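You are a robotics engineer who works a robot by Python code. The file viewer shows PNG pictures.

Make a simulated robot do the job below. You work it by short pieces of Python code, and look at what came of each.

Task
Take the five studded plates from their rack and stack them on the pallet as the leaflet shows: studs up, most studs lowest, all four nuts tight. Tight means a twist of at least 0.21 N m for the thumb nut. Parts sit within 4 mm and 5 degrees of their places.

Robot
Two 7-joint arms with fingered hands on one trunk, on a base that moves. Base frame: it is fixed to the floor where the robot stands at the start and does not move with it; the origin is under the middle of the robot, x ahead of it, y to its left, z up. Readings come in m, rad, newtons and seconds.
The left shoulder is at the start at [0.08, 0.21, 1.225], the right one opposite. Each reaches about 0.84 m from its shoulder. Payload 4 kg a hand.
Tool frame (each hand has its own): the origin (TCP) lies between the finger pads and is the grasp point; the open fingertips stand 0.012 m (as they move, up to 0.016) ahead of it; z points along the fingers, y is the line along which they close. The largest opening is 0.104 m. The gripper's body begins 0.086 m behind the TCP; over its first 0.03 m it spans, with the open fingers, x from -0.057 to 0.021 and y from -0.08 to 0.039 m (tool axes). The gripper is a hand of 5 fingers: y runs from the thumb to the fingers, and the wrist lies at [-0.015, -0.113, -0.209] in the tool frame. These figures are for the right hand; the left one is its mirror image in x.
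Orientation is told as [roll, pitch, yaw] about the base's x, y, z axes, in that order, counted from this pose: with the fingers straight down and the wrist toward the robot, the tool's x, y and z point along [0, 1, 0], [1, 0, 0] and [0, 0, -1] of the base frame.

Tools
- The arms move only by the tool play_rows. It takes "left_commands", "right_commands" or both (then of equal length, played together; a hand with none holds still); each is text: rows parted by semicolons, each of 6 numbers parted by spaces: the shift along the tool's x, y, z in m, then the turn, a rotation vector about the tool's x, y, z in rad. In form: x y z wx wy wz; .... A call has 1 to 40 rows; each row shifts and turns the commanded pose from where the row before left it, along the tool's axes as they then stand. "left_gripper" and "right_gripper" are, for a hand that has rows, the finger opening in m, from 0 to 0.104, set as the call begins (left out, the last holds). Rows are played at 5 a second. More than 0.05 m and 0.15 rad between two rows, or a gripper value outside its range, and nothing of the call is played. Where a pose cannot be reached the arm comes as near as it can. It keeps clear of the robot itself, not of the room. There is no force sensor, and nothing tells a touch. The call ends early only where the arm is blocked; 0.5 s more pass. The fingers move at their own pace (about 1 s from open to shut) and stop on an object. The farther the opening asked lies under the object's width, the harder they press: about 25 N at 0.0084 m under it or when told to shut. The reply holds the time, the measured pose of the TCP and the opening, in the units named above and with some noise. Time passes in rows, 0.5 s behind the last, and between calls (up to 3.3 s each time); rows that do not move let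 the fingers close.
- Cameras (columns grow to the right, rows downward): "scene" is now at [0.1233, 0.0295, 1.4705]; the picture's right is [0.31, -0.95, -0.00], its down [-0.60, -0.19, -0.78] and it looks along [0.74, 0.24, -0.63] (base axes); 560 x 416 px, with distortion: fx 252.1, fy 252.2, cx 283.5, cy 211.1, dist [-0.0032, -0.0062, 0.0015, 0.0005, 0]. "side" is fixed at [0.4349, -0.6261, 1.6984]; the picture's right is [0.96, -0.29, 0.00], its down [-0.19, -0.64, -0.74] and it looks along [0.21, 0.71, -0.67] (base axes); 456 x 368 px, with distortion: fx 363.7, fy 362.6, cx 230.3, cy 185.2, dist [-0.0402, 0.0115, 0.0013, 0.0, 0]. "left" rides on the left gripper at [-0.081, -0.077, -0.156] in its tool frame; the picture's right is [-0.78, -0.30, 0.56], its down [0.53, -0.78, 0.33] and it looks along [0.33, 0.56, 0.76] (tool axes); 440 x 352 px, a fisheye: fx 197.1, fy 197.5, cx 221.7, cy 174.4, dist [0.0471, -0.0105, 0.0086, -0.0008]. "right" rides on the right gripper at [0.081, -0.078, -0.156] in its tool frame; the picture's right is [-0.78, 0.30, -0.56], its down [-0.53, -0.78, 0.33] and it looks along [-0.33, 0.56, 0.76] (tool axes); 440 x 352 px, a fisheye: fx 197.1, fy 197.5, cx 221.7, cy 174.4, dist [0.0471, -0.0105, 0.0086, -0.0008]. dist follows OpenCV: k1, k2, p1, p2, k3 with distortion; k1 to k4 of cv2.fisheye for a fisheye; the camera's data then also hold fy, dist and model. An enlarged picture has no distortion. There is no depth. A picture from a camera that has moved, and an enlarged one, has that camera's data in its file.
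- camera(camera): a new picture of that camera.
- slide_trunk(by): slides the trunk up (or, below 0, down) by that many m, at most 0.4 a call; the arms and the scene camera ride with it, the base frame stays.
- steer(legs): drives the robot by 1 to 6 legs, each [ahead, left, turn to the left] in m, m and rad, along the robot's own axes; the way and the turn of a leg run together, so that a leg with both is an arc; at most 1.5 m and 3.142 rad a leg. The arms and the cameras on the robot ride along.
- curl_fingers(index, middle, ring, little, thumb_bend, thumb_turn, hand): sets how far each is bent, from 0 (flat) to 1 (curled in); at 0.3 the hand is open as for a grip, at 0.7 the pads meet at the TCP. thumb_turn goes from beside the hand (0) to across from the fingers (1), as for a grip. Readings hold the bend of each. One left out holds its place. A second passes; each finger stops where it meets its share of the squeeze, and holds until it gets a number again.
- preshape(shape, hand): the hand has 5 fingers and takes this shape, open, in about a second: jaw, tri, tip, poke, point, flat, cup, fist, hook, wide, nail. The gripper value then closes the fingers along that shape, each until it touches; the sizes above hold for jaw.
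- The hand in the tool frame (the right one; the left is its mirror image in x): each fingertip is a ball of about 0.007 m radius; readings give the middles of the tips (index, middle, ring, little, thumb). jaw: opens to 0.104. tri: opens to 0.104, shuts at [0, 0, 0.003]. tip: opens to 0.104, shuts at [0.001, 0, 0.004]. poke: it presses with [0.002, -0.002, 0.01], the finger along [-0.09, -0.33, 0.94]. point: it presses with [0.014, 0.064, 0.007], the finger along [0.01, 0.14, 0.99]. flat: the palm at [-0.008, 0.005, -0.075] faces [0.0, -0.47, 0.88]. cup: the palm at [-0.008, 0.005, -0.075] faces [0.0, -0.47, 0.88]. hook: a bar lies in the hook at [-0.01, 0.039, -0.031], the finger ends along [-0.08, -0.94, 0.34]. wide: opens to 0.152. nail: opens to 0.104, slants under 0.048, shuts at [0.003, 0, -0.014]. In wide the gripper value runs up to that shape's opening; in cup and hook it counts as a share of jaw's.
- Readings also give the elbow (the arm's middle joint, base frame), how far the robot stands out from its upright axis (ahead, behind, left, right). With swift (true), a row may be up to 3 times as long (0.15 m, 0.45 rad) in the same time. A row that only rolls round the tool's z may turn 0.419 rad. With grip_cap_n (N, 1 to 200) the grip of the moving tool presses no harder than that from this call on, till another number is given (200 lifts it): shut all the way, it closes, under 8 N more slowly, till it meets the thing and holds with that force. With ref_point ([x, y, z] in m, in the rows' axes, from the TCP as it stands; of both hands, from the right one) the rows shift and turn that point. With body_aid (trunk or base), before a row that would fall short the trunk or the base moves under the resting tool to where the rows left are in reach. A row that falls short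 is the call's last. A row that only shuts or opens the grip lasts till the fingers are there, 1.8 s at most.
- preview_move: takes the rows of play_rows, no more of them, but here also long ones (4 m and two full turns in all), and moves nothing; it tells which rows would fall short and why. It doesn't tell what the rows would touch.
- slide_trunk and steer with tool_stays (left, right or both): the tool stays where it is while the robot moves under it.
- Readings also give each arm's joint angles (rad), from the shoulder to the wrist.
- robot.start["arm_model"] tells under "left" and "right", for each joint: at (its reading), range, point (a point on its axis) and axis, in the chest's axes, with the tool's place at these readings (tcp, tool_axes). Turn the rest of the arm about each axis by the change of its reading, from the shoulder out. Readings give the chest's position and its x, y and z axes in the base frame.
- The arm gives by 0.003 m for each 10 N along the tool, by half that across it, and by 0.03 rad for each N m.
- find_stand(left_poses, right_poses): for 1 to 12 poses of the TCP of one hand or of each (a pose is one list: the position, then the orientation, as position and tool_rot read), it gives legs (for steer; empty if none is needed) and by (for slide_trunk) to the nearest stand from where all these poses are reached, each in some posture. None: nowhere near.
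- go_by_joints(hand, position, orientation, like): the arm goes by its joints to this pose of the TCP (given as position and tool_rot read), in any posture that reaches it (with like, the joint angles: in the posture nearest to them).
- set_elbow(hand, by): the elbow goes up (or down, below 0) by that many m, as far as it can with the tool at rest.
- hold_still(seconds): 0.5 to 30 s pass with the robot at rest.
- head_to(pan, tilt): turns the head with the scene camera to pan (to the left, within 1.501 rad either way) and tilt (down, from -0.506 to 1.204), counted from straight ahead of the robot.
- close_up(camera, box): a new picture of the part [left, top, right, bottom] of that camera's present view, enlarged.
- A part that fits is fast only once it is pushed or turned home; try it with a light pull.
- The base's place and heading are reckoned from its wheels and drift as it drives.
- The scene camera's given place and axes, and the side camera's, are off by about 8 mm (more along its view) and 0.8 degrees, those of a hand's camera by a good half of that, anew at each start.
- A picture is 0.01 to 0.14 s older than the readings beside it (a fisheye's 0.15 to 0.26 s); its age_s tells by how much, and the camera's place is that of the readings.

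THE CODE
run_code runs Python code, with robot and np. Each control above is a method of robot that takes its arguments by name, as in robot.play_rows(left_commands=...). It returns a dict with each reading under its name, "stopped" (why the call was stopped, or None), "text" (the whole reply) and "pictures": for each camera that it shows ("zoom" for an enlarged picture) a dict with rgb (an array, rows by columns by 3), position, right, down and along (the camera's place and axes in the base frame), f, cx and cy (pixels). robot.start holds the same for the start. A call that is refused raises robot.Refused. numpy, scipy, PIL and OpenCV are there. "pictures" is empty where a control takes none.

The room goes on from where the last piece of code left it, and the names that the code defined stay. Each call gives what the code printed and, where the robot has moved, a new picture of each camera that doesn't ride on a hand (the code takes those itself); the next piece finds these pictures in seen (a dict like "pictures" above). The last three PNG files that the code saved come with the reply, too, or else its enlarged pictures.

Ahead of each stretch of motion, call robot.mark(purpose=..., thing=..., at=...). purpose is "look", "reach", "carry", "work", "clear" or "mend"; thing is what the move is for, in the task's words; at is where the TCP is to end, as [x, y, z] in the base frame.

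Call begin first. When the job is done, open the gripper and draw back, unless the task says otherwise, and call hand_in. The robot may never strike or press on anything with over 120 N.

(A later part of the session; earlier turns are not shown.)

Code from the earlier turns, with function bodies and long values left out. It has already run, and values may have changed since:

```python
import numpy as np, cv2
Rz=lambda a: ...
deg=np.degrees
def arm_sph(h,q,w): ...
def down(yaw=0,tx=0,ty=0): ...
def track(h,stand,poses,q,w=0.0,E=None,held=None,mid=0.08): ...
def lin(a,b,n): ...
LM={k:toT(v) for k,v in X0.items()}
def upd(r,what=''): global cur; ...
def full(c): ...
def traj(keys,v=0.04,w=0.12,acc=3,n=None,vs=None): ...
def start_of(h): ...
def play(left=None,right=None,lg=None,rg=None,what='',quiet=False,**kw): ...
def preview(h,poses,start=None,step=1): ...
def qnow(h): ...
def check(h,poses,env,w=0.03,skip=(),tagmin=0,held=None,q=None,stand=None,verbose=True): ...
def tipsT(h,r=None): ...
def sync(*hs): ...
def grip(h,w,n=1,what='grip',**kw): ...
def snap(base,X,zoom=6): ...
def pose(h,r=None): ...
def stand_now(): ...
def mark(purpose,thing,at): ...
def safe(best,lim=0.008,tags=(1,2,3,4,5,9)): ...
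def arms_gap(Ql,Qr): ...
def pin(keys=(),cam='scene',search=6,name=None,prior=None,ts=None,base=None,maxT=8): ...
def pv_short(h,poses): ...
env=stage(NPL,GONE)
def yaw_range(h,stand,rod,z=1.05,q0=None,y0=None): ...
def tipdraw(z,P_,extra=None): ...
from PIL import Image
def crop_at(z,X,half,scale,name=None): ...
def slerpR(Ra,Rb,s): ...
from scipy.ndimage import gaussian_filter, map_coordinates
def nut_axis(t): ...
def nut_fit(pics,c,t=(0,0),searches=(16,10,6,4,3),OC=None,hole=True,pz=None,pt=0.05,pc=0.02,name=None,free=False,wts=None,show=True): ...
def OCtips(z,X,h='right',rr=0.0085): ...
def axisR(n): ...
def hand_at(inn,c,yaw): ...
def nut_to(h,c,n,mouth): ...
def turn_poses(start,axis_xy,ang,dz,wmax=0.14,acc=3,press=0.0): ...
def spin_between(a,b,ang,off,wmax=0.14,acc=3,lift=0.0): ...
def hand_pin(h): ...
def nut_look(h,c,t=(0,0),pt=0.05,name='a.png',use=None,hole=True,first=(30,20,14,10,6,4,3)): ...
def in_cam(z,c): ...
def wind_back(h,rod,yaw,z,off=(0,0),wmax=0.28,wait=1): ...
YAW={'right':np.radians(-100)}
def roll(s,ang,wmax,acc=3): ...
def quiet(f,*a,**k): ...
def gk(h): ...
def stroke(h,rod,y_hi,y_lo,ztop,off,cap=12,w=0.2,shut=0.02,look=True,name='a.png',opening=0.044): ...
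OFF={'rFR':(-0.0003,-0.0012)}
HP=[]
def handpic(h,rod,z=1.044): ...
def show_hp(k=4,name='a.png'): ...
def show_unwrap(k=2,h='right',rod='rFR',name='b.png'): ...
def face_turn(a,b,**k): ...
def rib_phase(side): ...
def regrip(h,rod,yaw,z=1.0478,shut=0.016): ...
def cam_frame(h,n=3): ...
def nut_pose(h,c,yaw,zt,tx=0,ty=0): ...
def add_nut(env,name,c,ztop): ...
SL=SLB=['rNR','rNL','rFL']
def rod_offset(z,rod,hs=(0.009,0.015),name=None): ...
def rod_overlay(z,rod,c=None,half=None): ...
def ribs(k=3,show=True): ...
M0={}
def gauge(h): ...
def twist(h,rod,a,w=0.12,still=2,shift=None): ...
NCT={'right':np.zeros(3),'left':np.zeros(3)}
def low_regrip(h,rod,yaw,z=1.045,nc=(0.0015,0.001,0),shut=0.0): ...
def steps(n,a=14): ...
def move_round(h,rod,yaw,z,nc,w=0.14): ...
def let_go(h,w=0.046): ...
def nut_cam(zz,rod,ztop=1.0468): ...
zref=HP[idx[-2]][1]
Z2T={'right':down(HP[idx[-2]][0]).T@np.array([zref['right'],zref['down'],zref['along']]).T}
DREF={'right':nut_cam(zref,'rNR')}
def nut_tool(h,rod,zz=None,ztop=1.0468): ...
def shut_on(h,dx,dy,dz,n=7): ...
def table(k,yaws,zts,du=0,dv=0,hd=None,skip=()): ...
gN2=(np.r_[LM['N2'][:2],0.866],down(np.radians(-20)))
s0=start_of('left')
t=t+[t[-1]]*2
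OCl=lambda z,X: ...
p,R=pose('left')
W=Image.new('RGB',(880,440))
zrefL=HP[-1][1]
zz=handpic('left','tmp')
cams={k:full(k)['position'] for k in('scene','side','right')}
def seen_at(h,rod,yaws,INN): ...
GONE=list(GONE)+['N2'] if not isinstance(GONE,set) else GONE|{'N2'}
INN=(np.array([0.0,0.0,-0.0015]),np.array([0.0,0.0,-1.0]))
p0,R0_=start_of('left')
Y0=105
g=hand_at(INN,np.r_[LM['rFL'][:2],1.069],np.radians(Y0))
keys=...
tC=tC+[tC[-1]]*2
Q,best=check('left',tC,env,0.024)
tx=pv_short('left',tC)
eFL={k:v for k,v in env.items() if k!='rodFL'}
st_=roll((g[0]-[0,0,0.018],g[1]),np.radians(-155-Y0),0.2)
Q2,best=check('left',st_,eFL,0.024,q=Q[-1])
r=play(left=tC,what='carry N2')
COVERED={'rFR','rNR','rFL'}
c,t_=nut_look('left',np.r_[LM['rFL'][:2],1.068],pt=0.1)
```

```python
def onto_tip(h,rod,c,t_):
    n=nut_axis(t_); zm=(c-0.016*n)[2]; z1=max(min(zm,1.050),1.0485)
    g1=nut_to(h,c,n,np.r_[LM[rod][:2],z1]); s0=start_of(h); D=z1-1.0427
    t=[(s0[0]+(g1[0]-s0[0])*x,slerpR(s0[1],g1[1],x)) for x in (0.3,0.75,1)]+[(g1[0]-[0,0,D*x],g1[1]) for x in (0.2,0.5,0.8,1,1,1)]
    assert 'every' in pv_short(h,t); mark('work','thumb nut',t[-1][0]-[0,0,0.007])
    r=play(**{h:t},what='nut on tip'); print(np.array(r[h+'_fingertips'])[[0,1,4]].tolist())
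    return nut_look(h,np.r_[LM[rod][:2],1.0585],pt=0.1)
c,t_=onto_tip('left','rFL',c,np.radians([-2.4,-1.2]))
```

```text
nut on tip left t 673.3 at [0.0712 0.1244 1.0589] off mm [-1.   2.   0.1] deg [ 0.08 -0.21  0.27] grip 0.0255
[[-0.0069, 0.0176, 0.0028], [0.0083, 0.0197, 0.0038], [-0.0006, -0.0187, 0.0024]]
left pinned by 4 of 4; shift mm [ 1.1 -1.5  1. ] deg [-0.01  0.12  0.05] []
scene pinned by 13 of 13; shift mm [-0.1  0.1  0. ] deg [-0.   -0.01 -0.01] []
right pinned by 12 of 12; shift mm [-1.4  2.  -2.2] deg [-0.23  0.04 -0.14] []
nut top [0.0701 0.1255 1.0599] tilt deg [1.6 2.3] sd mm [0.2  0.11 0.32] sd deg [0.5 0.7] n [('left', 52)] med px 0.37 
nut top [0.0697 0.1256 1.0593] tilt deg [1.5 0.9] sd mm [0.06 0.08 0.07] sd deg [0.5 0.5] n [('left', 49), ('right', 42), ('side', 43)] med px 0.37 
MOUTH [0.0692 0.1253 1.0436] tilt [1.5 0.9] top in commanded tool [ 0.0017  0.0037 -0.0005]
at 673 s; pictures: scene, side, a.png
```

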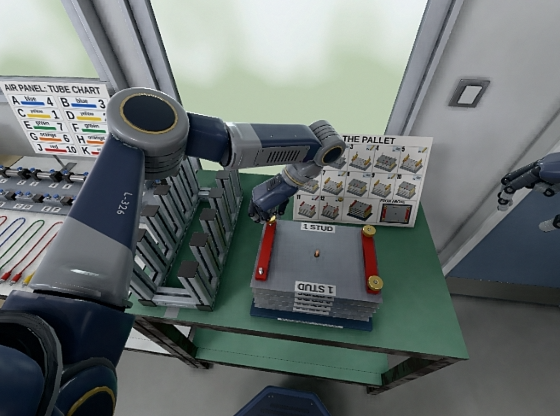

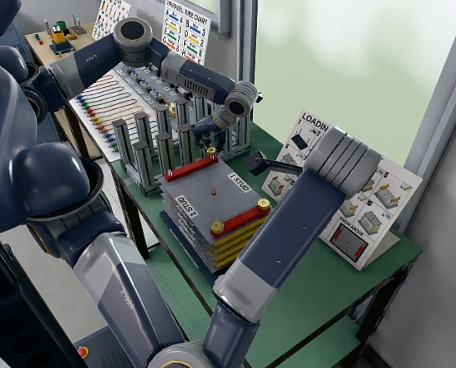

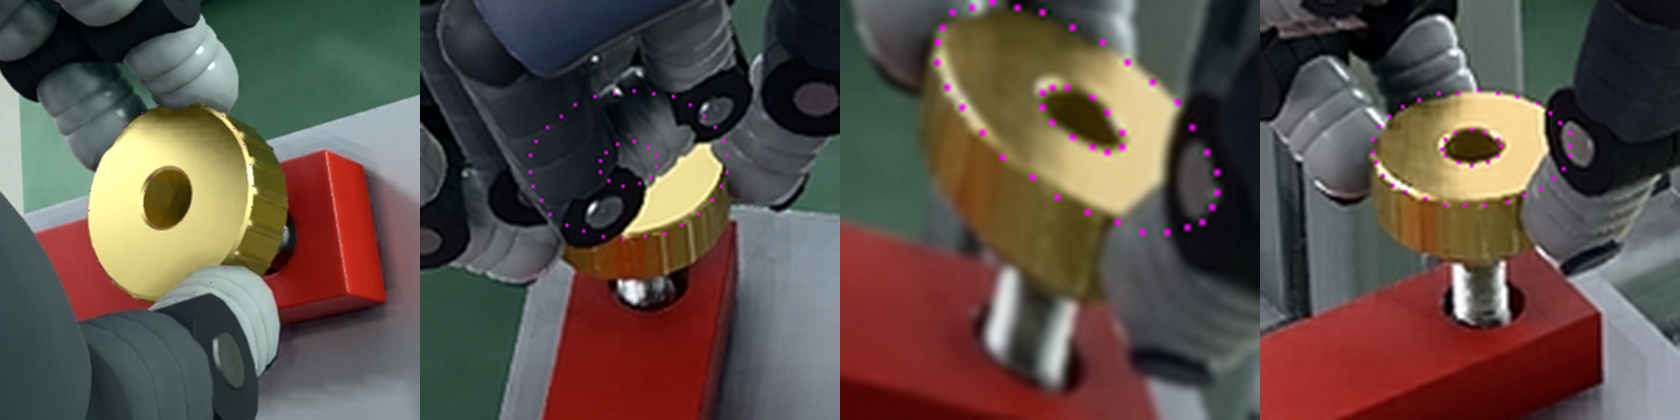

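```python
def start_thread(h,rod,c,ang,off_tool,fix=(0,0)):
    s0=start_of(h); s1=(s0[0]+[fix[0],fix[1],-(c[2]-1.0513)],s0[1]); ax=(s1[0]+s1[1]@np.r_[off_tool,0.005])[:2]; print('axis',ax.round(4))
    t=[(s0[0]+(s1[0]-s0[0])*x,s0[1]) for x in (0.2,0.5,0.8,1)]+turn_poses(s1,ax,-np.radians(ang),0.0012,wmax=0.148,press=0.0007); t=t+[t[-1]]
    e2={k:v for k,v in env.items() if k!='rod'+rod[1:]}
    Q,best=check(h,t,e2,0.024); safe(best,0.008); tx=pv_short(h,t); print(len(t),tx); assert 'every' in tx and len(t)<=40
    mark('work','thumb nut',t[-1][0])
    r=play(**{h:t},what='start thread'); YAW[h]-=np.radians(ang); print(np.array(r[h+'_fingertips'])[[0,1,4]].tolist(),r[h+'_joint angles'])
    return nut_look(h,np.r_[LM[rod][:2],1.0515])
c,t_=start_thread('left','rFL',c,255,(0.0013,0.0015),fix=(-0.0003,-0.0005))
```

```text
axis [0.0701 0.1229]
left 38 rows; ik err 0.0000 at 3; joint margin 0.12 at 3; self 0.236; {0: (0.005, 'redL', 35), 1: (0.042, 'redL', 37), 2: (0.117, 'redL', 19), 3: (0.147, 'rodNL', 23), 4: (0.141, 'post01', 30), 5: (0.131, 'post01', 30)}
38 every row is in reach
start thread left t 681.2 at [0.0687 0.1251 1.0496] off mm [-1.9  0.2  0.7] deg [-0.36  0.15  0.07] grip 0.025
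[[-0.0087, 0.0172, 0.0031], [0.0086, 0.0178, 0.0031], [0.0004, -0.0188, 0.002]] [0.312, 1.515, -1.644, 0.838, 2.159, -1.754, -2.072]
left pinned by 4 of 5; shift mm [ 0.9  0.  -1. ] deg [-0.22  0.15  0.03] ['N1']
scene pinned by 16 of 16; shift mm [-0.1  0.1  0.1] deg [-0.01 -0.01  0.  ] []
right pinned by 12 of 12; shift mm [-2.   0.7 -1.1] deg [-0.06 -0.04 -0.15] []
nut top [0.069  0.1247 1.051 ] tilt deg [ 0.1 -0.5] sd mm [0.08 0.33 0.42] sd deg [0.5 0.5] n [('left', 43)] med px 0.29 
nut top [0.0691 0.1245 1.051 ] tilt deg [ 0.2 -1.1] sd mm [0.07 0.08 0.06] sd deg [0.7 0.4] n [('left', 43), ('right', 46), ('side', 39)] med px 0.35 
MOUTH [0.069  0.1248 1.0352] tilt [ 0.2 -1.1] top in commanded tool [-0.0003  0.0014 -0.0021]
at 681 s; pictures: scene, side, a.png
```

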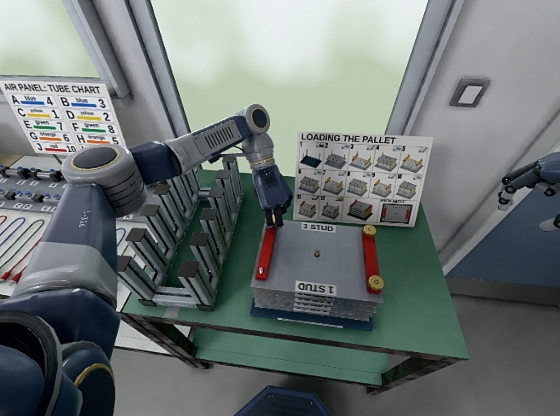

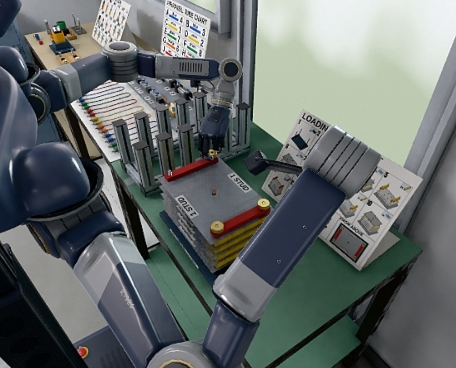

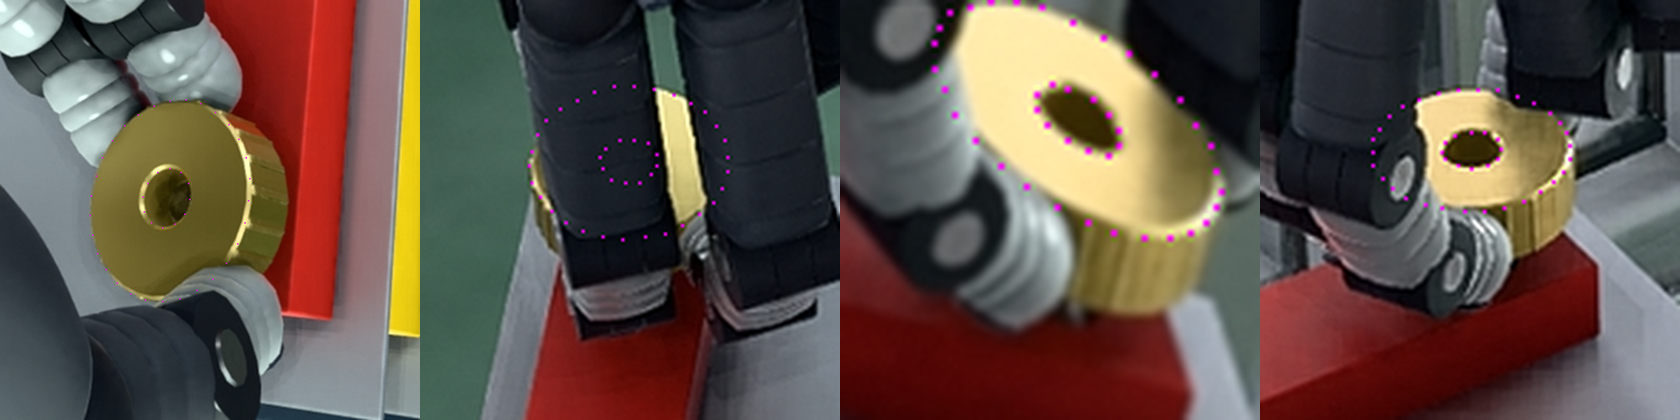

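```python
OFF['rFL']=(0.0008,-0.001); hi=105
for y in (118,114,110):
    t=wind_back('left','rFL',np.radians(y),1.051,off=OFF['rFL'],wait=2,wmax=0.3)
    tx=pv_short('left',t); print(y,tx)
    if 'every row' in tx: hi=y-4; break
zt=c[2]; TURNED={'rFL':255}
for i in range(2):
    c=stroke('left','rFL',hi,-155,zt-0.0008,OFF['rFL'],cap=15); TURNED['rFL']+=hi+155
    assert 0.0004<zt-c[2]<0.0014,(zt,c); zt=c[2]
```

```text
118 every row is in reach
wind back left t 687.4 at [0.0688 0.1236 1.0485] off mm [-1.1  0.2 -1.7] deg [0.45 0.26 0.16] grip 0.0444
grip left t 688.5 at [0.0693 0.1238 1.0486] off mm [-0.6  0.4 -1.6] deg [0.45 0.39 0.05] grip 0.0232
  tips [[-0.0093, 0.0182, 0.0043], [0.0092, 0.0184, 0.0028], [0.0001, -0.0191, 0.0021]]
turn left t 694.2 at [0.0693 0.1231 1.0491] off mm [-0.6 -0.2 -1.1] deg [0.31 0.15 0.04] grip 0.0236
  tips [[-0.0093, 0.0182, 0.0043], [0.0081, 0.0184, 0.0041], [-0.001, -0.0208, 0.0033]] [0.232, 1.508, -1.641, 0.745, 2.112, -1.845, -2.131]
  nut top [0.0693 0.1246 1.05  ] tilt deg [ 0.7 -0.8] sd mm [0.07 0.06 0.06] sd deg [0.7 0.4] n [('left', 52), ('right', 51), ('side', 40)] med px 0.27 
  MOUTH [0.0692 0.1248 1.0342] tilt [ 0.7 -0.8] top in commanded tool [-0.0013  0.      0.0002]
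wind back left t 700.5 at [0.0688 0.1231 1.049 ] off mm [-1.1 -0.3 -0.2] deg [0.26 0.12 0.1 ] grip 0.043
grip left t 702.0 at [0.0682 0.1235 1.0482] off mm [-1.7  0.1 -1. ] deg [ 0.34  0.09 -0.01] grip 0.0241
  tips [[-0.0091, 0.0185, 0.0033], [0.0086, 0.018, 0.0039], [-0.0008, -0.0188, 0.003]]
turn left t 707.6 at [0.0684 0.1238 1.0479] off mm [-1.6  0.4 -1.3] deg [ 0.03  0.08 -0.36] grip 0.0232
  tips [[-0.0092, 0.0168, 0.0042], [0.0092, 0.0171, 0.0037], [-0.0012, -0.02, 0.0024]] [0.232, 1.503, -1.641, 0.747, 2.108, -1.84, -2.138]
  nut top [0.0692 0.1246 1.0491] tilt deg [ 0.4 -0.9] sd mm [0.07 0.07 0.06] sd deg [0.7 0.5] n [('left', 51), ('right', 44), ('side', 37)] med px 0.36 
  MOUTH [0.0691 0.1248 1.0333] tilt [ 0.4 -0.9] top in commanded tool [-0.0014  0.0001  0.    ]
at 708 s; pictures: scene, side, a.png
```

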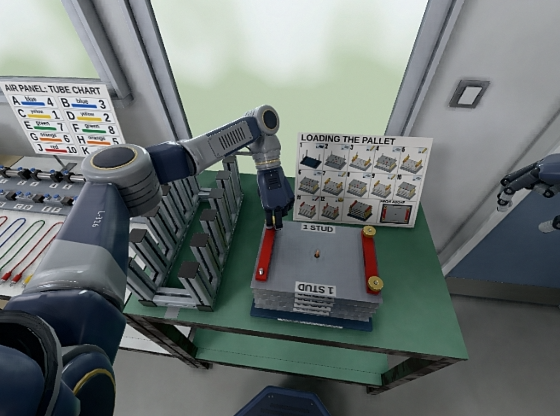

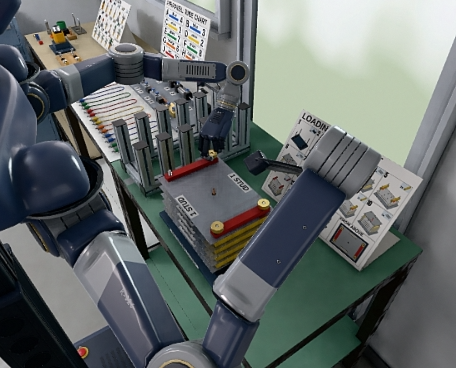

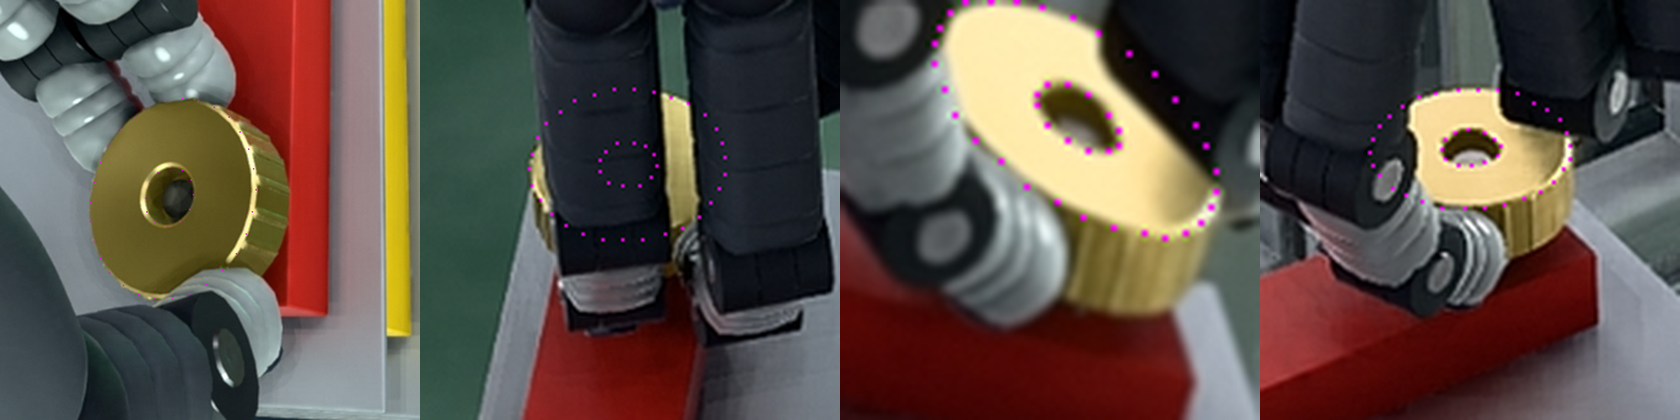

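```python
for i in range(2):
    c=stroke('left','rFL',hi,-155,zt-0.0008,OFF['rFL'],cap=15); TURNED['rFL']+=hi+155
    assert 0.0004<zt-c[2]<0.0014,(zt,c); zt=c[2]
print(TURNED)
```

```text
wind back left t 713.8 at [0.0685 0.1249 1.0473] off mm [-1.4  1.5 -1. ] deg [ 0.41  0.06 -0.24] grip 0.0439
grip left t 715.3 at [0.0687 0.1245 1.0476] off mm [-1.2  1.1 -0.7] deg [ 0.26  0.12 -0.24] grip 0.0226
  tips [[-0.0085, 0.0178, 0.0043], [0.0086, 0.0175, 0.0047], [-0.0007, -0.0184, 0.0023]]
turn left t 721.0 at [0.0685 0.1246 1.0473] off mm [-1.4  1.3 -1. ] deg [-0.14  0.44 -0.36] grip 0.0228
  tips [[-0.0085, 0.0169, 0.0044], [0.0075, 0.017, 0.0034], [-0.0008, -0.0192, 0.003]] [0.227, 1.499, -1.635, 0.737, 2.108, -1.852, -2.143]
  nut top [0.0692 0.1245 1.0482] tilt deg [ 0.1 -1. ] sd mm [0.07 0.08 0.07] sd deg [0.7 0.5] n [('left', 49), ('right', 39), ('side', 34)] med px 0.28 
  MOUTH [0.0691 0.1248 1.0324] tilt [ 0.1 -1. ] top in commanded tool [-0.0014  0.0002  0.0002]
wind back left t 727.1 at [0.0689 0.1244 1.0472] off mm [-1.   1.1 -1. ] deg [ 0.05 -0.1   0.16] grip 0.0439
grip left t 728.6 at [0.0688 0.1242 1.047 ] off mm [-1.1  0.9 -1.2] deg [ 0.17 -0.24 -0.07] grip 0.0215
  tips [[-0.0096, 0.0186, 0.0038], [0.0088, 0.0179, 0.0038], [0.0, -0.0191, 0.0029]]
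turn left t 734.9 at [0.0693 0.1233 1.0459] off mm [-0.7 -0.1 -2.3] deg [ 0.36  0.17 -0.24] grip 0.0225
  tips [[-0.0096, 0.0186, 0.0038], [0.0088, 0.0179, 0.0038], [0.0, -0.0204, 0.0031]] [0.227, 1.51, -1.644, 0.737, 2.114, -1.848, -2.138]
  nut top [0.0692 0.1244 1.0471] tilt deg [ 0.3 -1.6] sd mm [0.07 0.07 0.06] sd deg [0.7 0.5] n [('left', 53), ('right', 46), ('side', 42)] med px 0.29 
  MOUTH [0.0692 0.1249 1.0313] tilt [ 0.3 -1.6] top in commanded tool [-0.0012  0.0002  0.0011]
{'rFL': 1331}
at 735 s; pictures: scene, side, a.png
```

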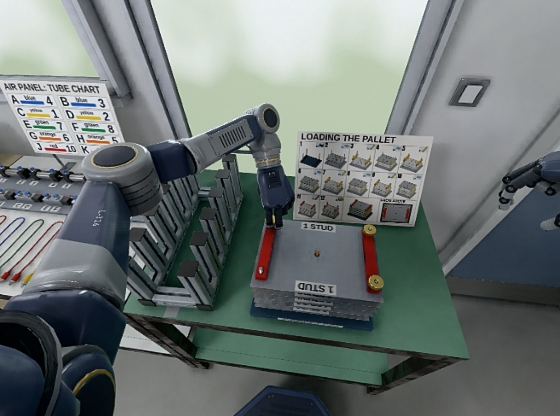

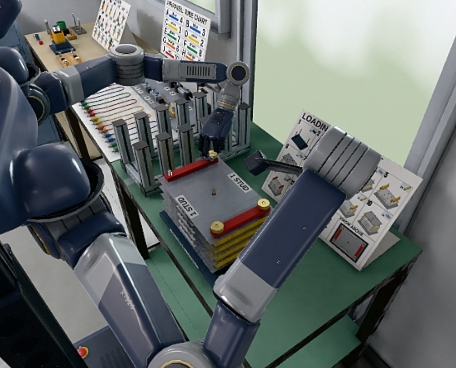

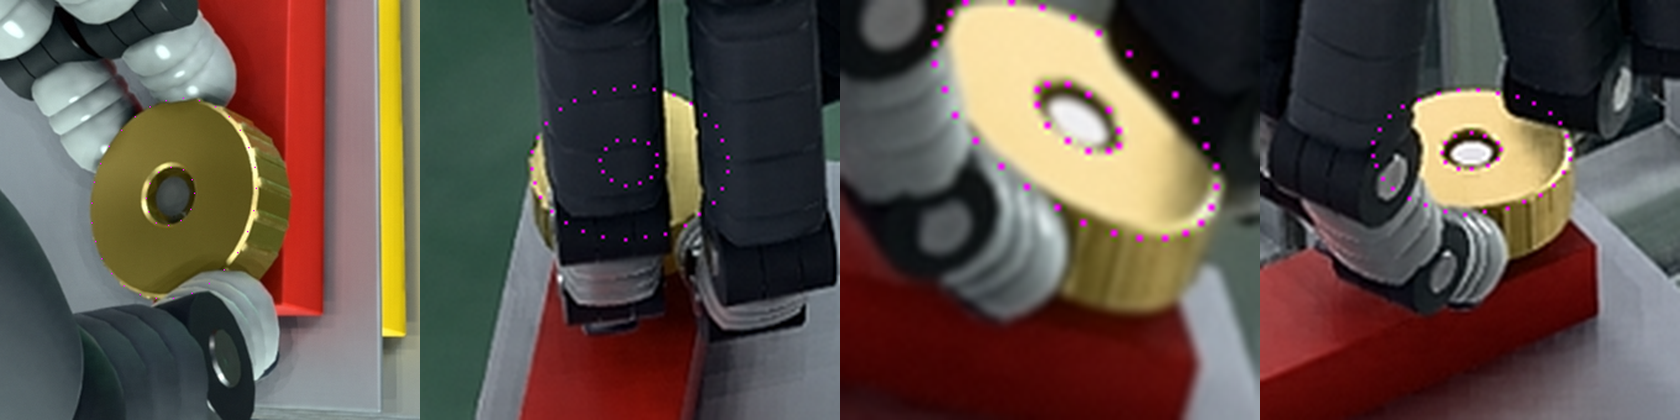

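```python
h='left'; rod='rFL'
def rib_phase(side):
    A=np.arange(-80,80.01,0.25); cen=-10 if h=='right' else 10; g=side.mean(2); prof=g[:,np.abs(A-cen)<30].mean(1)
    top=int(np.argmin(np.diff(gaussian_filter(prof,1))[:25]))-2 if h=='left' else int(prof[:25].argmax())
    s=g[top+4:top+8].mean(0); s=s-gaussian_filter(s,36); w=np.clip(1-((A-cen)/38)**2,0,None)
    z=(s*w*np.exp(2j*np.pi*A/18)).sum()/w.sum(); return float(np.angle(z)*18/(2*np.pi)),float(abs(z))
def final_grip(h,rod,yaw,z=1.0475):
    e2={k:v for k,v in env.items() if k!='rod'+rod[1:]}
    t=wind_back(h,rod,np.radians(yaw),z,off=OFF[rod],wait=2,wmax=0.3); t=t+[t[-1]]*2
    (Q,best),txt=quiet(check,h,t,e2,0.044); safe(best,0.008); assert 'every row' in preview(h,t)['text']
    mark('work','thumb nut',t[-1][0])
    r=play(**{h:t,gk(h):0.044},what='wind back'); YAW[h]=np.radians(yaw)
    x=nut_tool(h,rod); print('nut in tool',x.round(4)); return x
x=final_grip(h,rod,112); show_hp(1)
```

```text
wind back left t 741.0 at [0.0686 0.1251 1.0454] off mm [-1.4  1.7 -2.1] deg [ 0.02 -0.05 -0.24] grip 0.0435
nut in tool [-0.0019 -0.002  -0.0028]
at 741 s; pictures: scene, side, a.png
```

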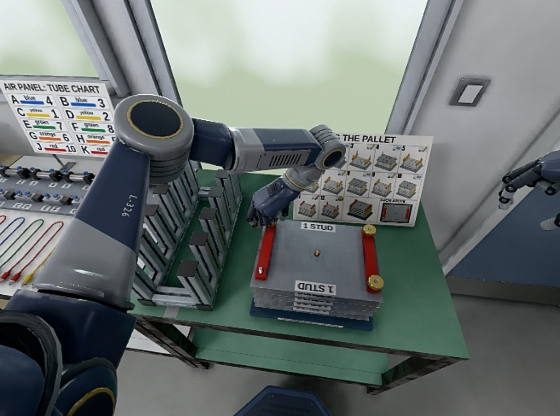

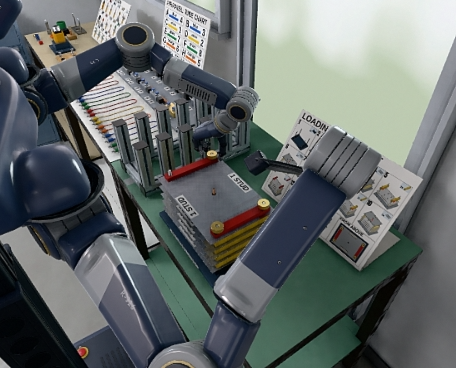

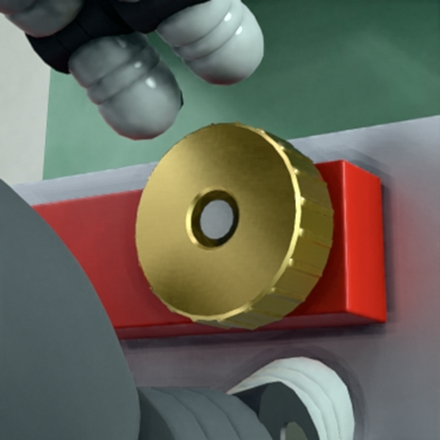

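```python
DREF['left']=DREF['left']-Z2T['left'].T@np.array([0.0014,0,0])
def shut_on(h,dx,dy,dz,n=5):
    s=start_of(h); g=(s[0]+s[1]@[dx,dy,dz],s[1]); NCT[h]=np.array([0.0007,-0.0005,0])
    mark('work','thumb nut',g[0])
    r=play(**{h:[g]*n,gk(h):0.0},what='shut',grip_cap_n=200); print('  tips',np.array(r[h+'_fingertips'])[[0,1,4]].tolist())
    print('  nut in tool',nut_tool(h,rod).round(4)); return ribs(2,show=False)
o=shut_on(h,-0.001,-0.0005,-0.0008)
s=start_of(h); assert 'every' in pv_short(h,roll(s,-np.radians(135),0.14))
r=twist(h,rod,135,w=0.14); TURNED[rod]+=135; print('  nut in tool',nut_tool(h,rod,HP[-1][1]).round(4)); M0.clear(); gauge(h); o=ribs(3); UW=show_unwrap(3,h,rod)
```

```text
shut left t 743.2 at [0.0705 0.1245 1.0469] off mm [-0.6  1.2 -1.4] deg [ 0.19  0.14 -0.3 ] grip 0.0185
  tips [[-0.0099, 0.0161, 0.0041], [0.0093, 0.0173, 0.0038], [-0.0001, -0.0183, 0.0031]]
  nut in tool [ 0.0004 -0.0019 -0.0024]
  yaw, rib phase to camera, to the world, strength: [(112, 8.4, 4.7, 24), (112, 5.4, 1.8, 26)]
twist 135 left t 747.8 at [0.0693 0.1202 1.0465] off mm [-1.5 -1.5 -1.8] deg [ 0.03 -0.08 -0.46] grip 0.0175
  yaw -23 tips [[-0.0078, 0.0154, 0.0041], [0.0087, 0.017, 0.0035], [-0.0013, -0.0203, 0.0031]]
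  nut in tool [ 0.002  -0.0034 -0.002 ]
  gauge (11 marks): turn in tool deg [0. 0. 0.] lag deg -0.00 TCP shift in tool mm [ 0.  0. -0.]
  yaw, rib phase to camera, to the world, strength: [(112, 8.4, 4.7, 24), (112, 5.4, 1.8, 26), (-23, -5.2, 1.4, 11)]
yaw 112 cam azimuth -21.8 [0.0682 0.1275 1.0472]
yaw 112 cam azimuth -21.5 [0.0683 0.1258 1.0467]
yaw -23 cam azimuth -155.4 [0.0698 0.1253 1.0451]
at 748 s; pictures: scene, side, a.png, b.png
```

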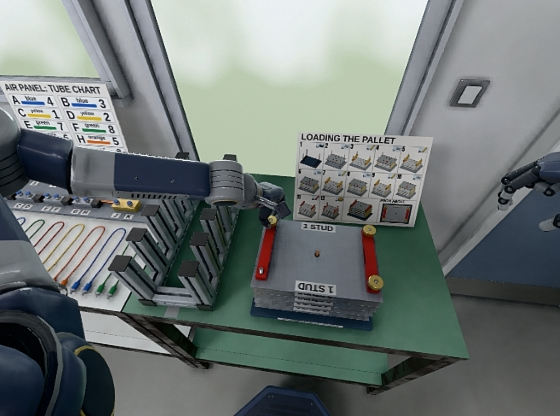

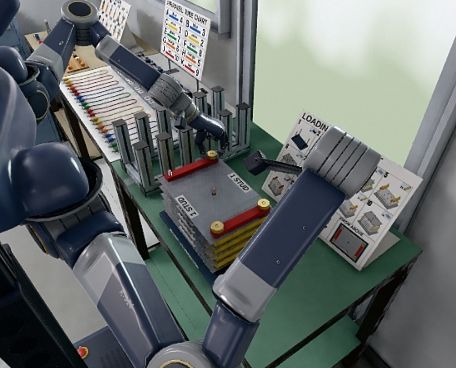

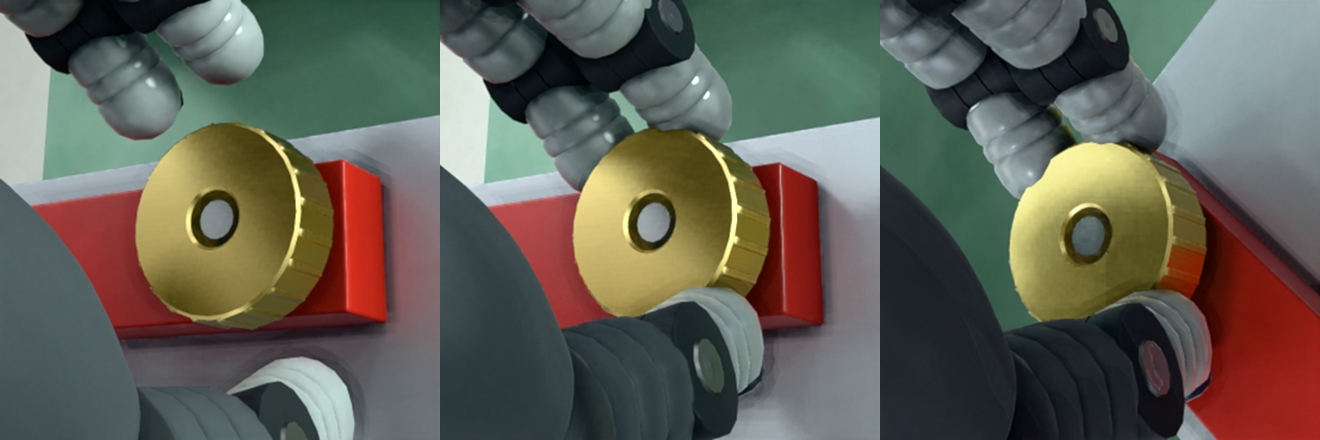

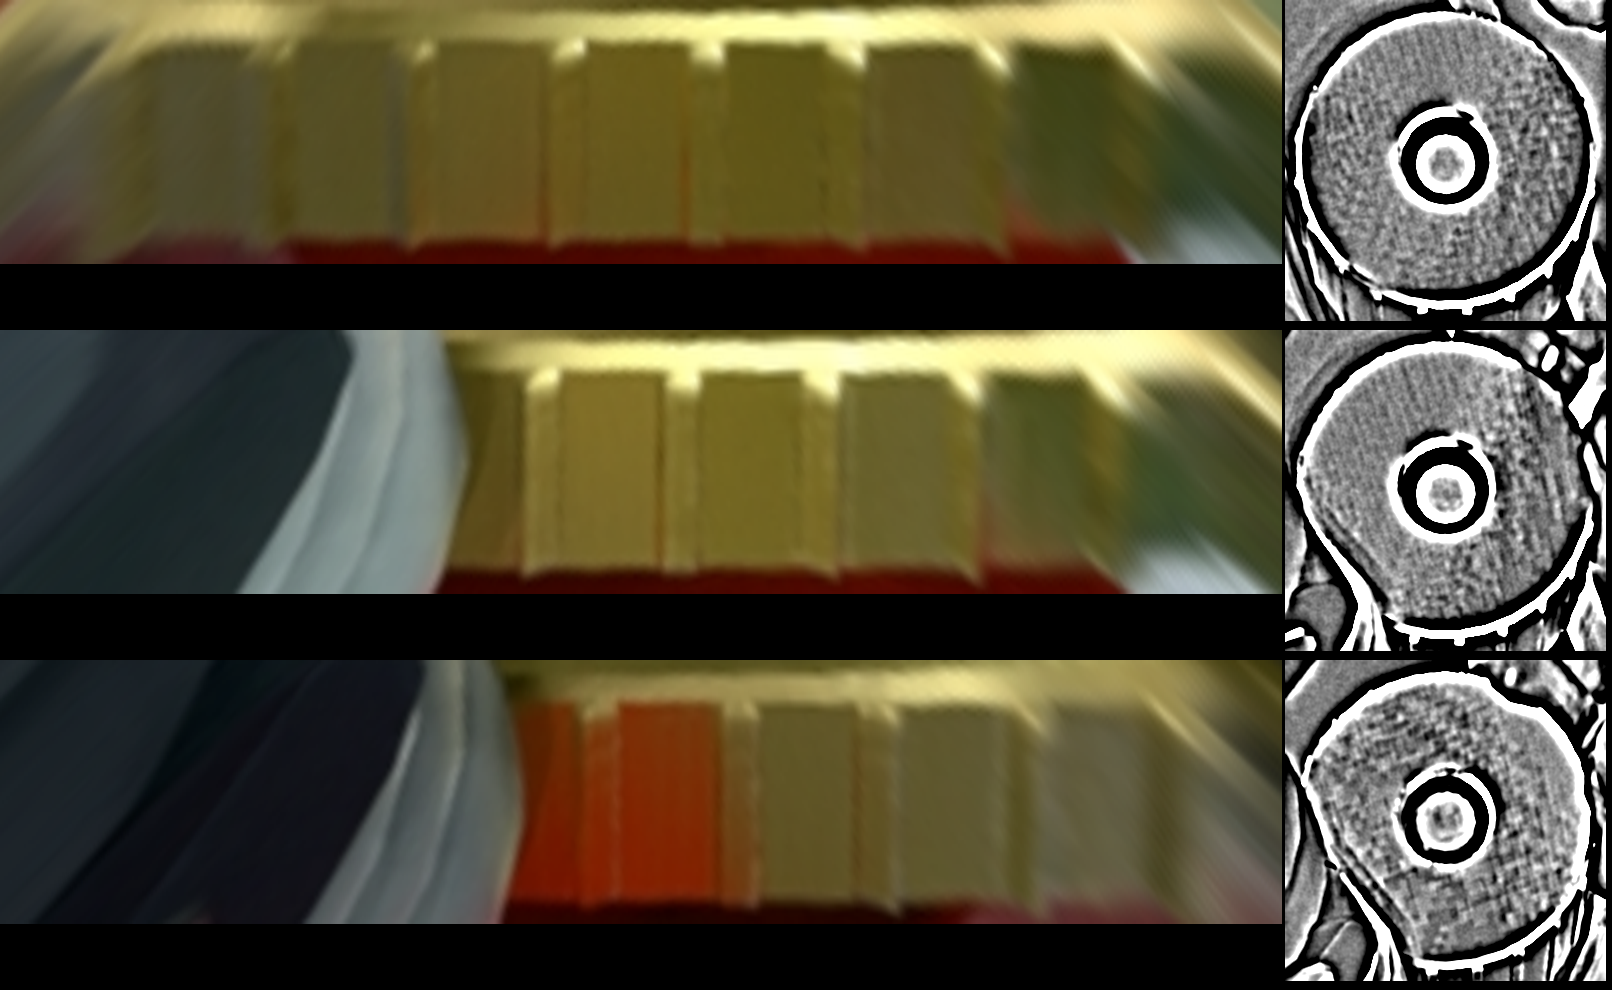

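```python
def step(a,w=0.13,shift=None):
    s=start_of(h); assert 'every' in pv_short(h,roll(s,-np.radians(a),0.14))
    r=twist(h,rod,a,w=w,shift=shift); TURNED[rod]+=a; rv,tc=gauge(h); o=ribs(2,show=False); x=nut_tool(h,rod,HP[-1][1]); print('  nut in tool',x.round(4),'turned',TURNED[rod])
    return (o[1][1]-o[0][1]+5)%18-5,-deg(rv)[2],x
for i in range(3):
    lag,wl,x=step(22.5); print('  RIB LAG %.1f'%lag)
    if lag>3.5 or wl>0.45 or abs(x[0])>0.0035: break
show_hp(4)
```

```text
twist 22 left t 749.3 at [0.0664 0.1219 1.0467] off mm [-4.   0.1 -1.6] deg [ 0.24 -0.   -0.14] grip 0.0168
  yaw -45 tips [[-0.0088, 0.0141, 0.0045], [0.0081, 0.0177, 0.0025], [-0.0013, -0.0203, 0.0031]]
  gauge (14 marks): turn in tool deg [ 0.17  0.16 -0.34] lag deg 0.34 TCP shift in tool mm [-1.  -0.3 -0.2]
  yaw, rib phase to camera, to the world, strength: [(-23, -5.2, 1.4, 11), (-45, -4.3, 16.6, 14)]
  nut in tool [ 0.0022 -0.0032 -0.0015] turned 1488.5
  RIB LAG 0.9
twist 22 left t 751.0 at [0.0672 0.123  1.0474] off mm [-2.9  1.1 -0.9] deg [ 0.14 -0.19 -0.15] grip 0.0167
  yaw -68 tips [[-0.0088, 0.0141, 0.0045], [0.0083, 0.0165, 0.0037], [-0.0016, -0.0191, 0.0033]]
  gauge (11 marks): turn in tool deg [ 0.11  0.12 -0.27] lag deg 0.27 TCP shift in tool mm [-1.8 -0.5 -0.1]
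  yaw, rib phase to camera, to the world, strength: [(-45, -4.3, 16.6, 14), (-68, -1.6, 14.6, 18)]
  nut in tool [ 0.0021 -0.003  -0.0017] turned 1511.0
  RIB LAG 2.7
twist 22 left t 752.5 at [0.0665 0.1231 1.0459] off mm [-3.4  1.  -2.4] deg [0.   0.17 0.12] grip 0.0169
  yaw -90 tips [[-0.0114, 0.0131, 0.004], [0.0083, 0.0165, 0.0037], [-0.0016, -0.0191, 0.0033]]
  gauge (6 marks): turn in tool deg [-0.33 -0.23 -0.47] lag deg 0.47 TCP shift in tool mm [-2.5 -0.3  0.3]
  yaw, rib phase to camera, to the world, strength: [(-68, -1.6, 14.6, 18), (-90, 0.5, 11.6, 18)]
  nut in tool [ 0.0019 -0.003  -0.0019] turned 1533.5
  RIB LAG 2.1
at 753 s; pictures: scene, side, a.png
```

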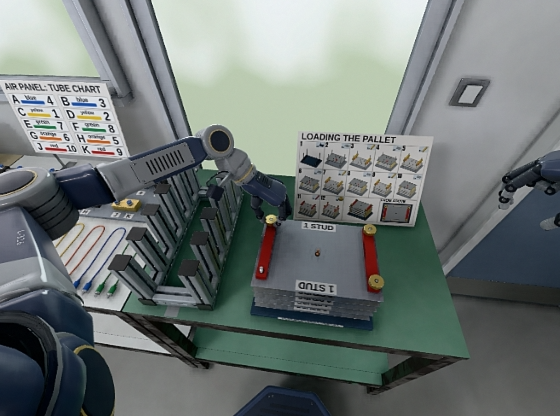

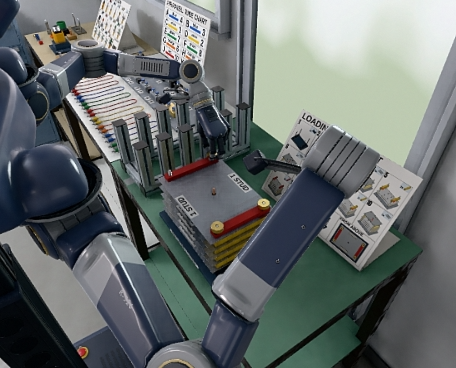

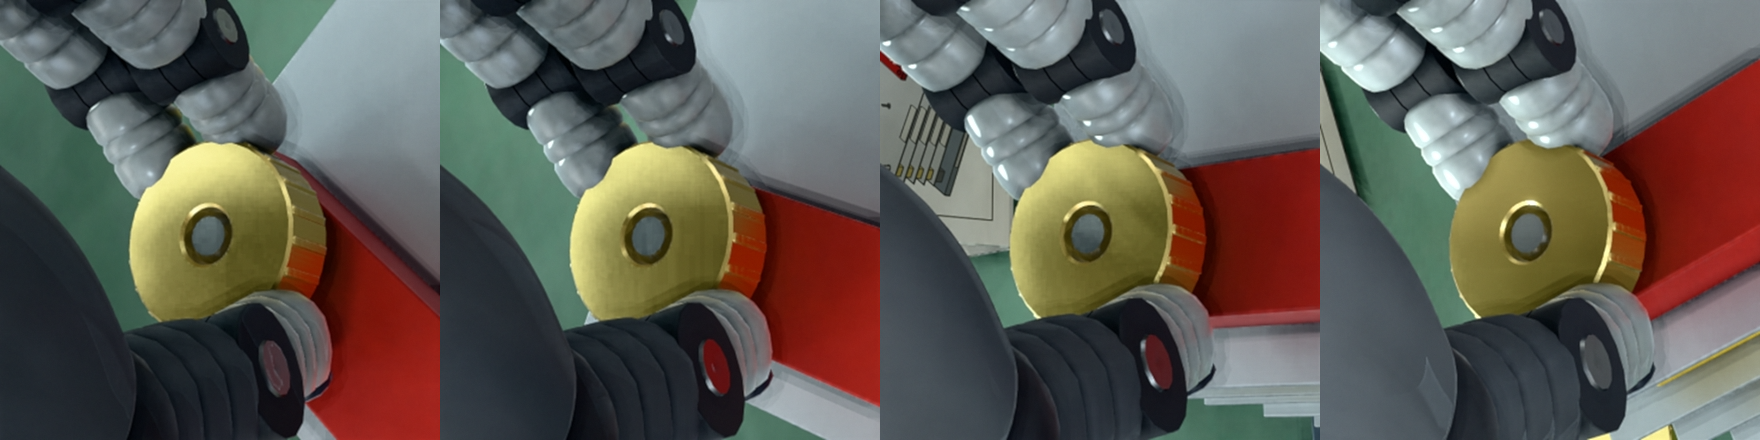

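```python
for i in range(3):
    lag,wl,x=step(12,w=0.11); print('  RIB LAG %.1f'%lag)
    if lag>7 or wl>0.9 or abs(x[0])>0.0038: break
show_hp(4)
```

```text
twist 12 left t 753.8 at [0.0675 0.125  1.0461] off mm [-2.3  2.8 -2.2] deg [-0.02  0.18  0.43] grip 0.0166
  yaw -102 tips [[-0.0101, 0.0148, 0.0035], [0.0083, 0.0165, 0.0037], [-0.0016, -0.0191, 0.0033]]
  gauge (4 marks): turn in tool deg [-0.2  -0.18 -0.57] lag deg 0.57 TCP shift in tool mm [-2.5 -0.2 -0.2]
  yaw, rib phase to camera, to the world, strength: [(-90, 0.5, 11.6, 18), (-102, 1.5, 0.9, 17)]
  nut in tool [ 0.0018 -0.0028 -0.0023] turned 1545.5
  RIB LAG 1.0
twist 12 left t 755.3 at [0.0669 0.1243 1.0459] off mm [-2.9  1.9 -2.4] deg [0.02 0.18 0.22] grip 0.0166
  yaw -114 tips [[-0.0101, 0.0148, 0.0035], [0.0083, 0.0165, 0.0037], [-0.0003, -0.0191, 0.0031]]
  gauge (5 marks): turn in tool deg [-0.25 -0.06 -0.52] lag deg 0.52 TCP shift in tool mm [-3.  -0.3 -0.2]
  yaw, rib phase to camera, to the world, strength: [(-102, 1.5, 0.9, 17), (-114, 1.3, 6.7, 17)]
  nut in tool [ 0.0019 -0.0026 -0.0021] turned 1557.5
  RIB LAG -0.2
twist 12 left t 757.0 at [0.0664 0.1153 1.0499] off mm [-3.4 -7.3  1.6] deg [-0.37  0.27 -0.67] grip 0.004
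time_s: 757.0
left_position: [0.6289, 0.2125, 1.0499]
left_tool_rot: [0.0, -0.008, -1.919]
left_grip_width: 0.004
left_shape: tri
left_bend: [0.68, 0.68, 1.0, 1.0, 0.71, 1.0]
left_fingertips: [[-0.0035, 0.0092, 0.0043], [0.0062, 0.01, 0.004], [0.0256, -0.0038, -0.0653], [0.0382, -0.0063, -0.07], [0.0076, 0.0062, -0.0046]]
left_joint angles: [0.428, 1.464, -1.576, 0.979, 2.14, -1.569, -1.681]
left_elbow: [0.3945, 0.4175, 1.2761]
right_position: [0.6873, -0.2389, 1.2305]
right_tool_rot: [0.005, 0.002, 1.085]
right_grip_width: 0.0462
right_shape: tri
right_bend: [0.52, 0.52, 0.95, 0.96, 0.52, 1.0]
right_fingertips: [[0.0087, 0.03, 0.0043], [-0.0082, 0.03, 0.0033], [-0.024, -0.0073, -0.055], [-0.0366, -0.0079, -0.0616], [-0.0004, -0.0303, 0.0025]]
right_joint angles: [1.356, 1.471, -0.949, 1.58, 1.822, -1.646, -0.508]
right_elbow: [0.4346, -0.4686, 1.2654]
left joints allow a turn about the tool's z of: [1.396, -1.396]
trunk travel left (down, up): [-0.68, 0.16]
robot x, y, heading: [0.1685, -0.02, 0.293]
stands out: [0.644, 0.27, 0.412, 0.567]
chest position: [0.1701, -0.025, 1.3071]
chest axes: [[0.9573, 0.2892, -0.0004], [-0.2892, 0.9573, 0.0035], [0.0014, -0.0032, 1.0]]
head pan, tilt: [0.122, 0.85]
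Traceback (most recent call last):
  File "code283", line 2, in <module>
    lag,wl,x=step(12,w=0.11); print('  RIB LAG %.1f'%lag)
             ~~~~^^^^^^^^^^^
  File "code282", line 3, in step
    r=twist(h,rod,a,w=w,shift=shift); TURNED[rod]+=a; rv,tc=gauge(h); o=ribs(2,show=False); x=nut_tool(h,rod,HP[-1][1]); print('  nut in tool',x.round(4),'turned',TURNED[rod])
  File "code256", line 7, in twist
    r=play(**{h:t},what='twist %d'%a); YAW[h]-=np.radians(a); print('  yaw %.0f tips'%deg(YAW[h]),np.array(r[h+'_fingertips'])[[0,1,4]].tolist()); handpic(h,rod); return r
RuntimeError: move fell short
at 757 s; pictures: scene, side, 4509_zoom.png, 4510_zoom.png, 4511_zoom.png
```

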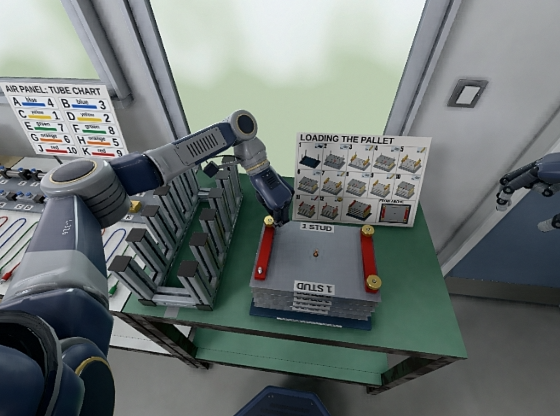

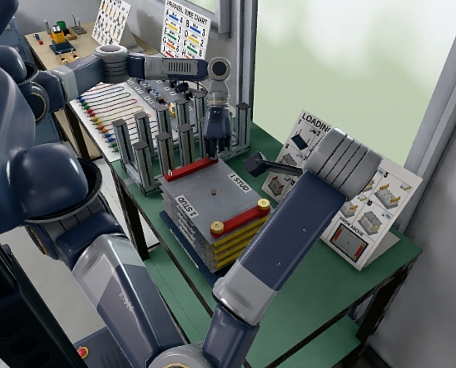

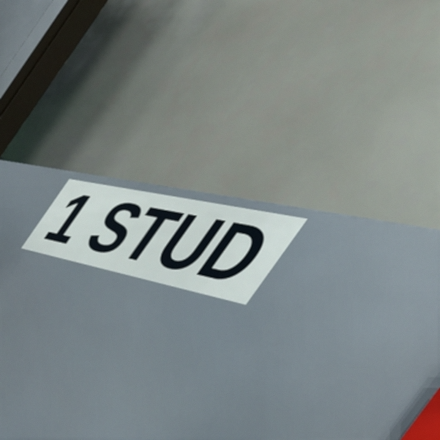

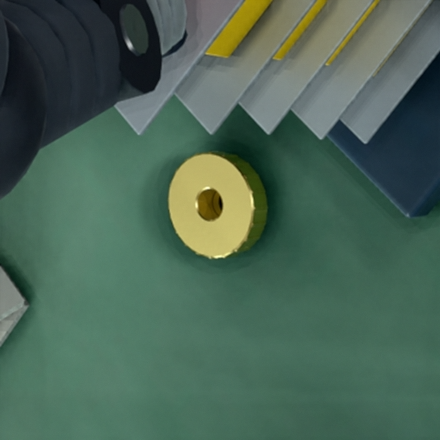

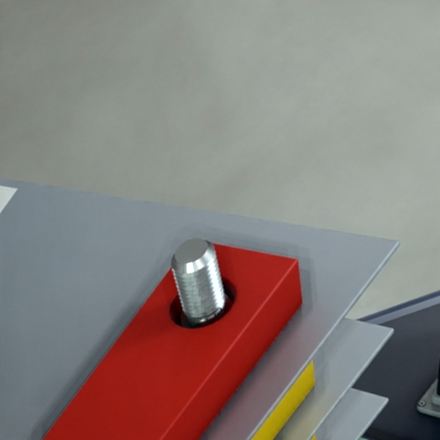

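```python
YAW[h]-=np.radians(12); handpic(h,rod); show_hp(3)
bs=full('side'); br=hand_pin('right')
W=Image.new('RGB',(1200,600))
for i,b in enumerate((bs,br)):
    z=snap(b,np.r_[LM[rod][:2],1.045],6); W.paste(crop_at(z,np.r_[LM[rod][:2],1.045],75,4),(600*i,0))
W.save('b.png')
```

```text
right pinned by 12 of 12; shift mm [-1.4  1.8 -1.5] deg [-0.12  0.06  0.  ] []
at 757 s; pictures: a.png, b.png
```

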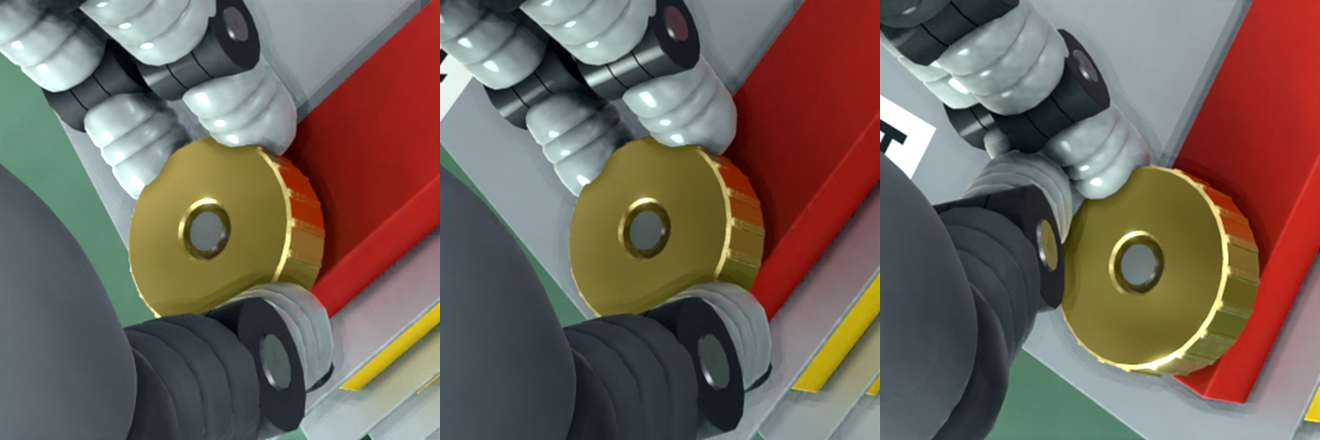

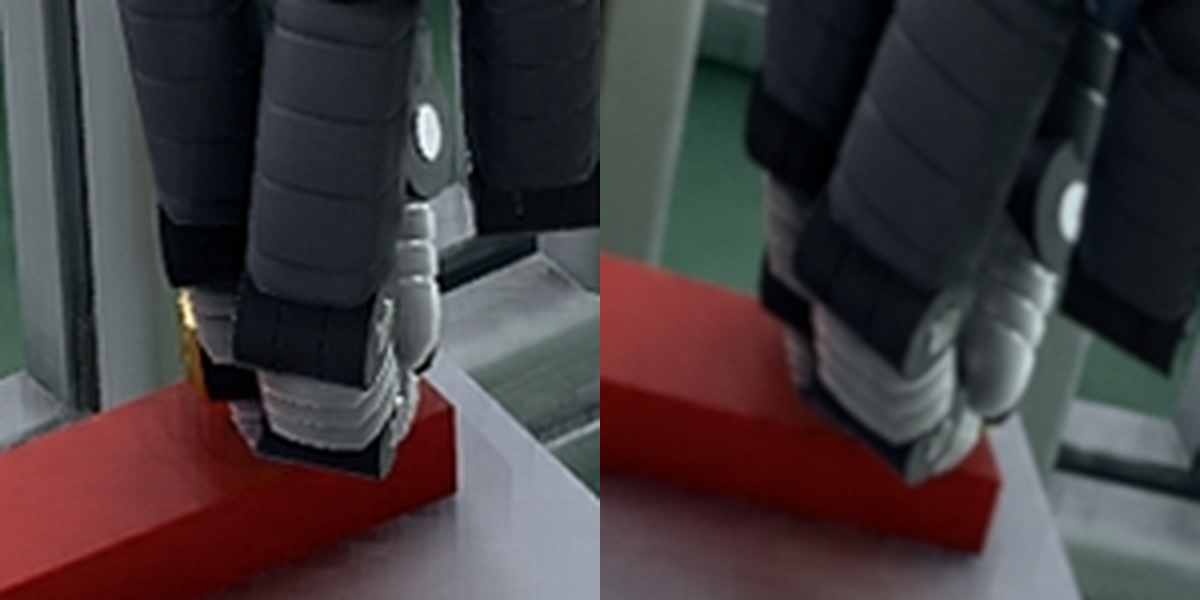

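```python
mark('mend','thumb nut',np.r_[LM[rod][:2],1.062])
r=upd(robot.play_rows(left_commands='0 0 -0.004 0 0 0; 0 0 -0.006 0 0 0; 0 0 -0.005 0 0 0; 0 0 0 0 0 0',left_gripper=0.046),'open'); sync('left'); print(pose(h)[0],np.array(r['left_fingertips'])[[0,1,4]].tolist())
s=start_of(h); Rg=down(np.radians(-20)); g=np.r_[LM[rod][:2]+[0.0012,-0.0006],1.0478]
t=spin_between(s,(g+[0,0,0.004],Rg),np.radians(-20)-YAW[h],np.zeros(3),wmax=0.145,acc=2)+[(g+[0,0,0.0015],Rg),(g,Rg),(g,Rg),(g,Rg)]
(Q,best),txt=quiet(check,h,t,eFL,0.046); safe(best,0.008); assert 'every' in pv_short(h,t)
mark('work','thumb nut',g)
r=play(left=t,what='wind back'); YAW[h]=np.radians(-20); x=nut_tool(h,rod); print('nut in tool',x.round(4)); o=ribs(3); M0.clear(); gauge(h)
b=pin([k for k in SLB if k not in COVERED])
```

```text
[0.06935086 0.12355765 1.0633    ] [[-0.0087, 0.0296, 0.0045], [0.0084, 0.03, 0.0042], [0.0002, -0.0312, 0.0027]]
wind back left t 762.1 at [0.0704 0.1224 1.048 ] off mm [ 0.  -1.4  0.2] deg [-0.23 -0.28 -0.2 ] grip 0.0459
nut in tool [ 0.0005 -0.0036 -0.0011]
  yaw, rib phase to camera, to the world, strength: [(-114, 1.3, 6.7, 17), (-126, -7.2, 4.3, 23), (-20, -4.1, 4.9, 11)]
  gauge (10 marks): turn in tool deg [0. 0. 0.] lag deg -0.00 TCP shift in tool mm [0. 0. 0.]
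scene pinned by 16 of 16; shift mm [-0.1  0.   0.2] deg [-0.01  0.    0.  ] []
at 762 s; pictures: scene, side, a.png
```

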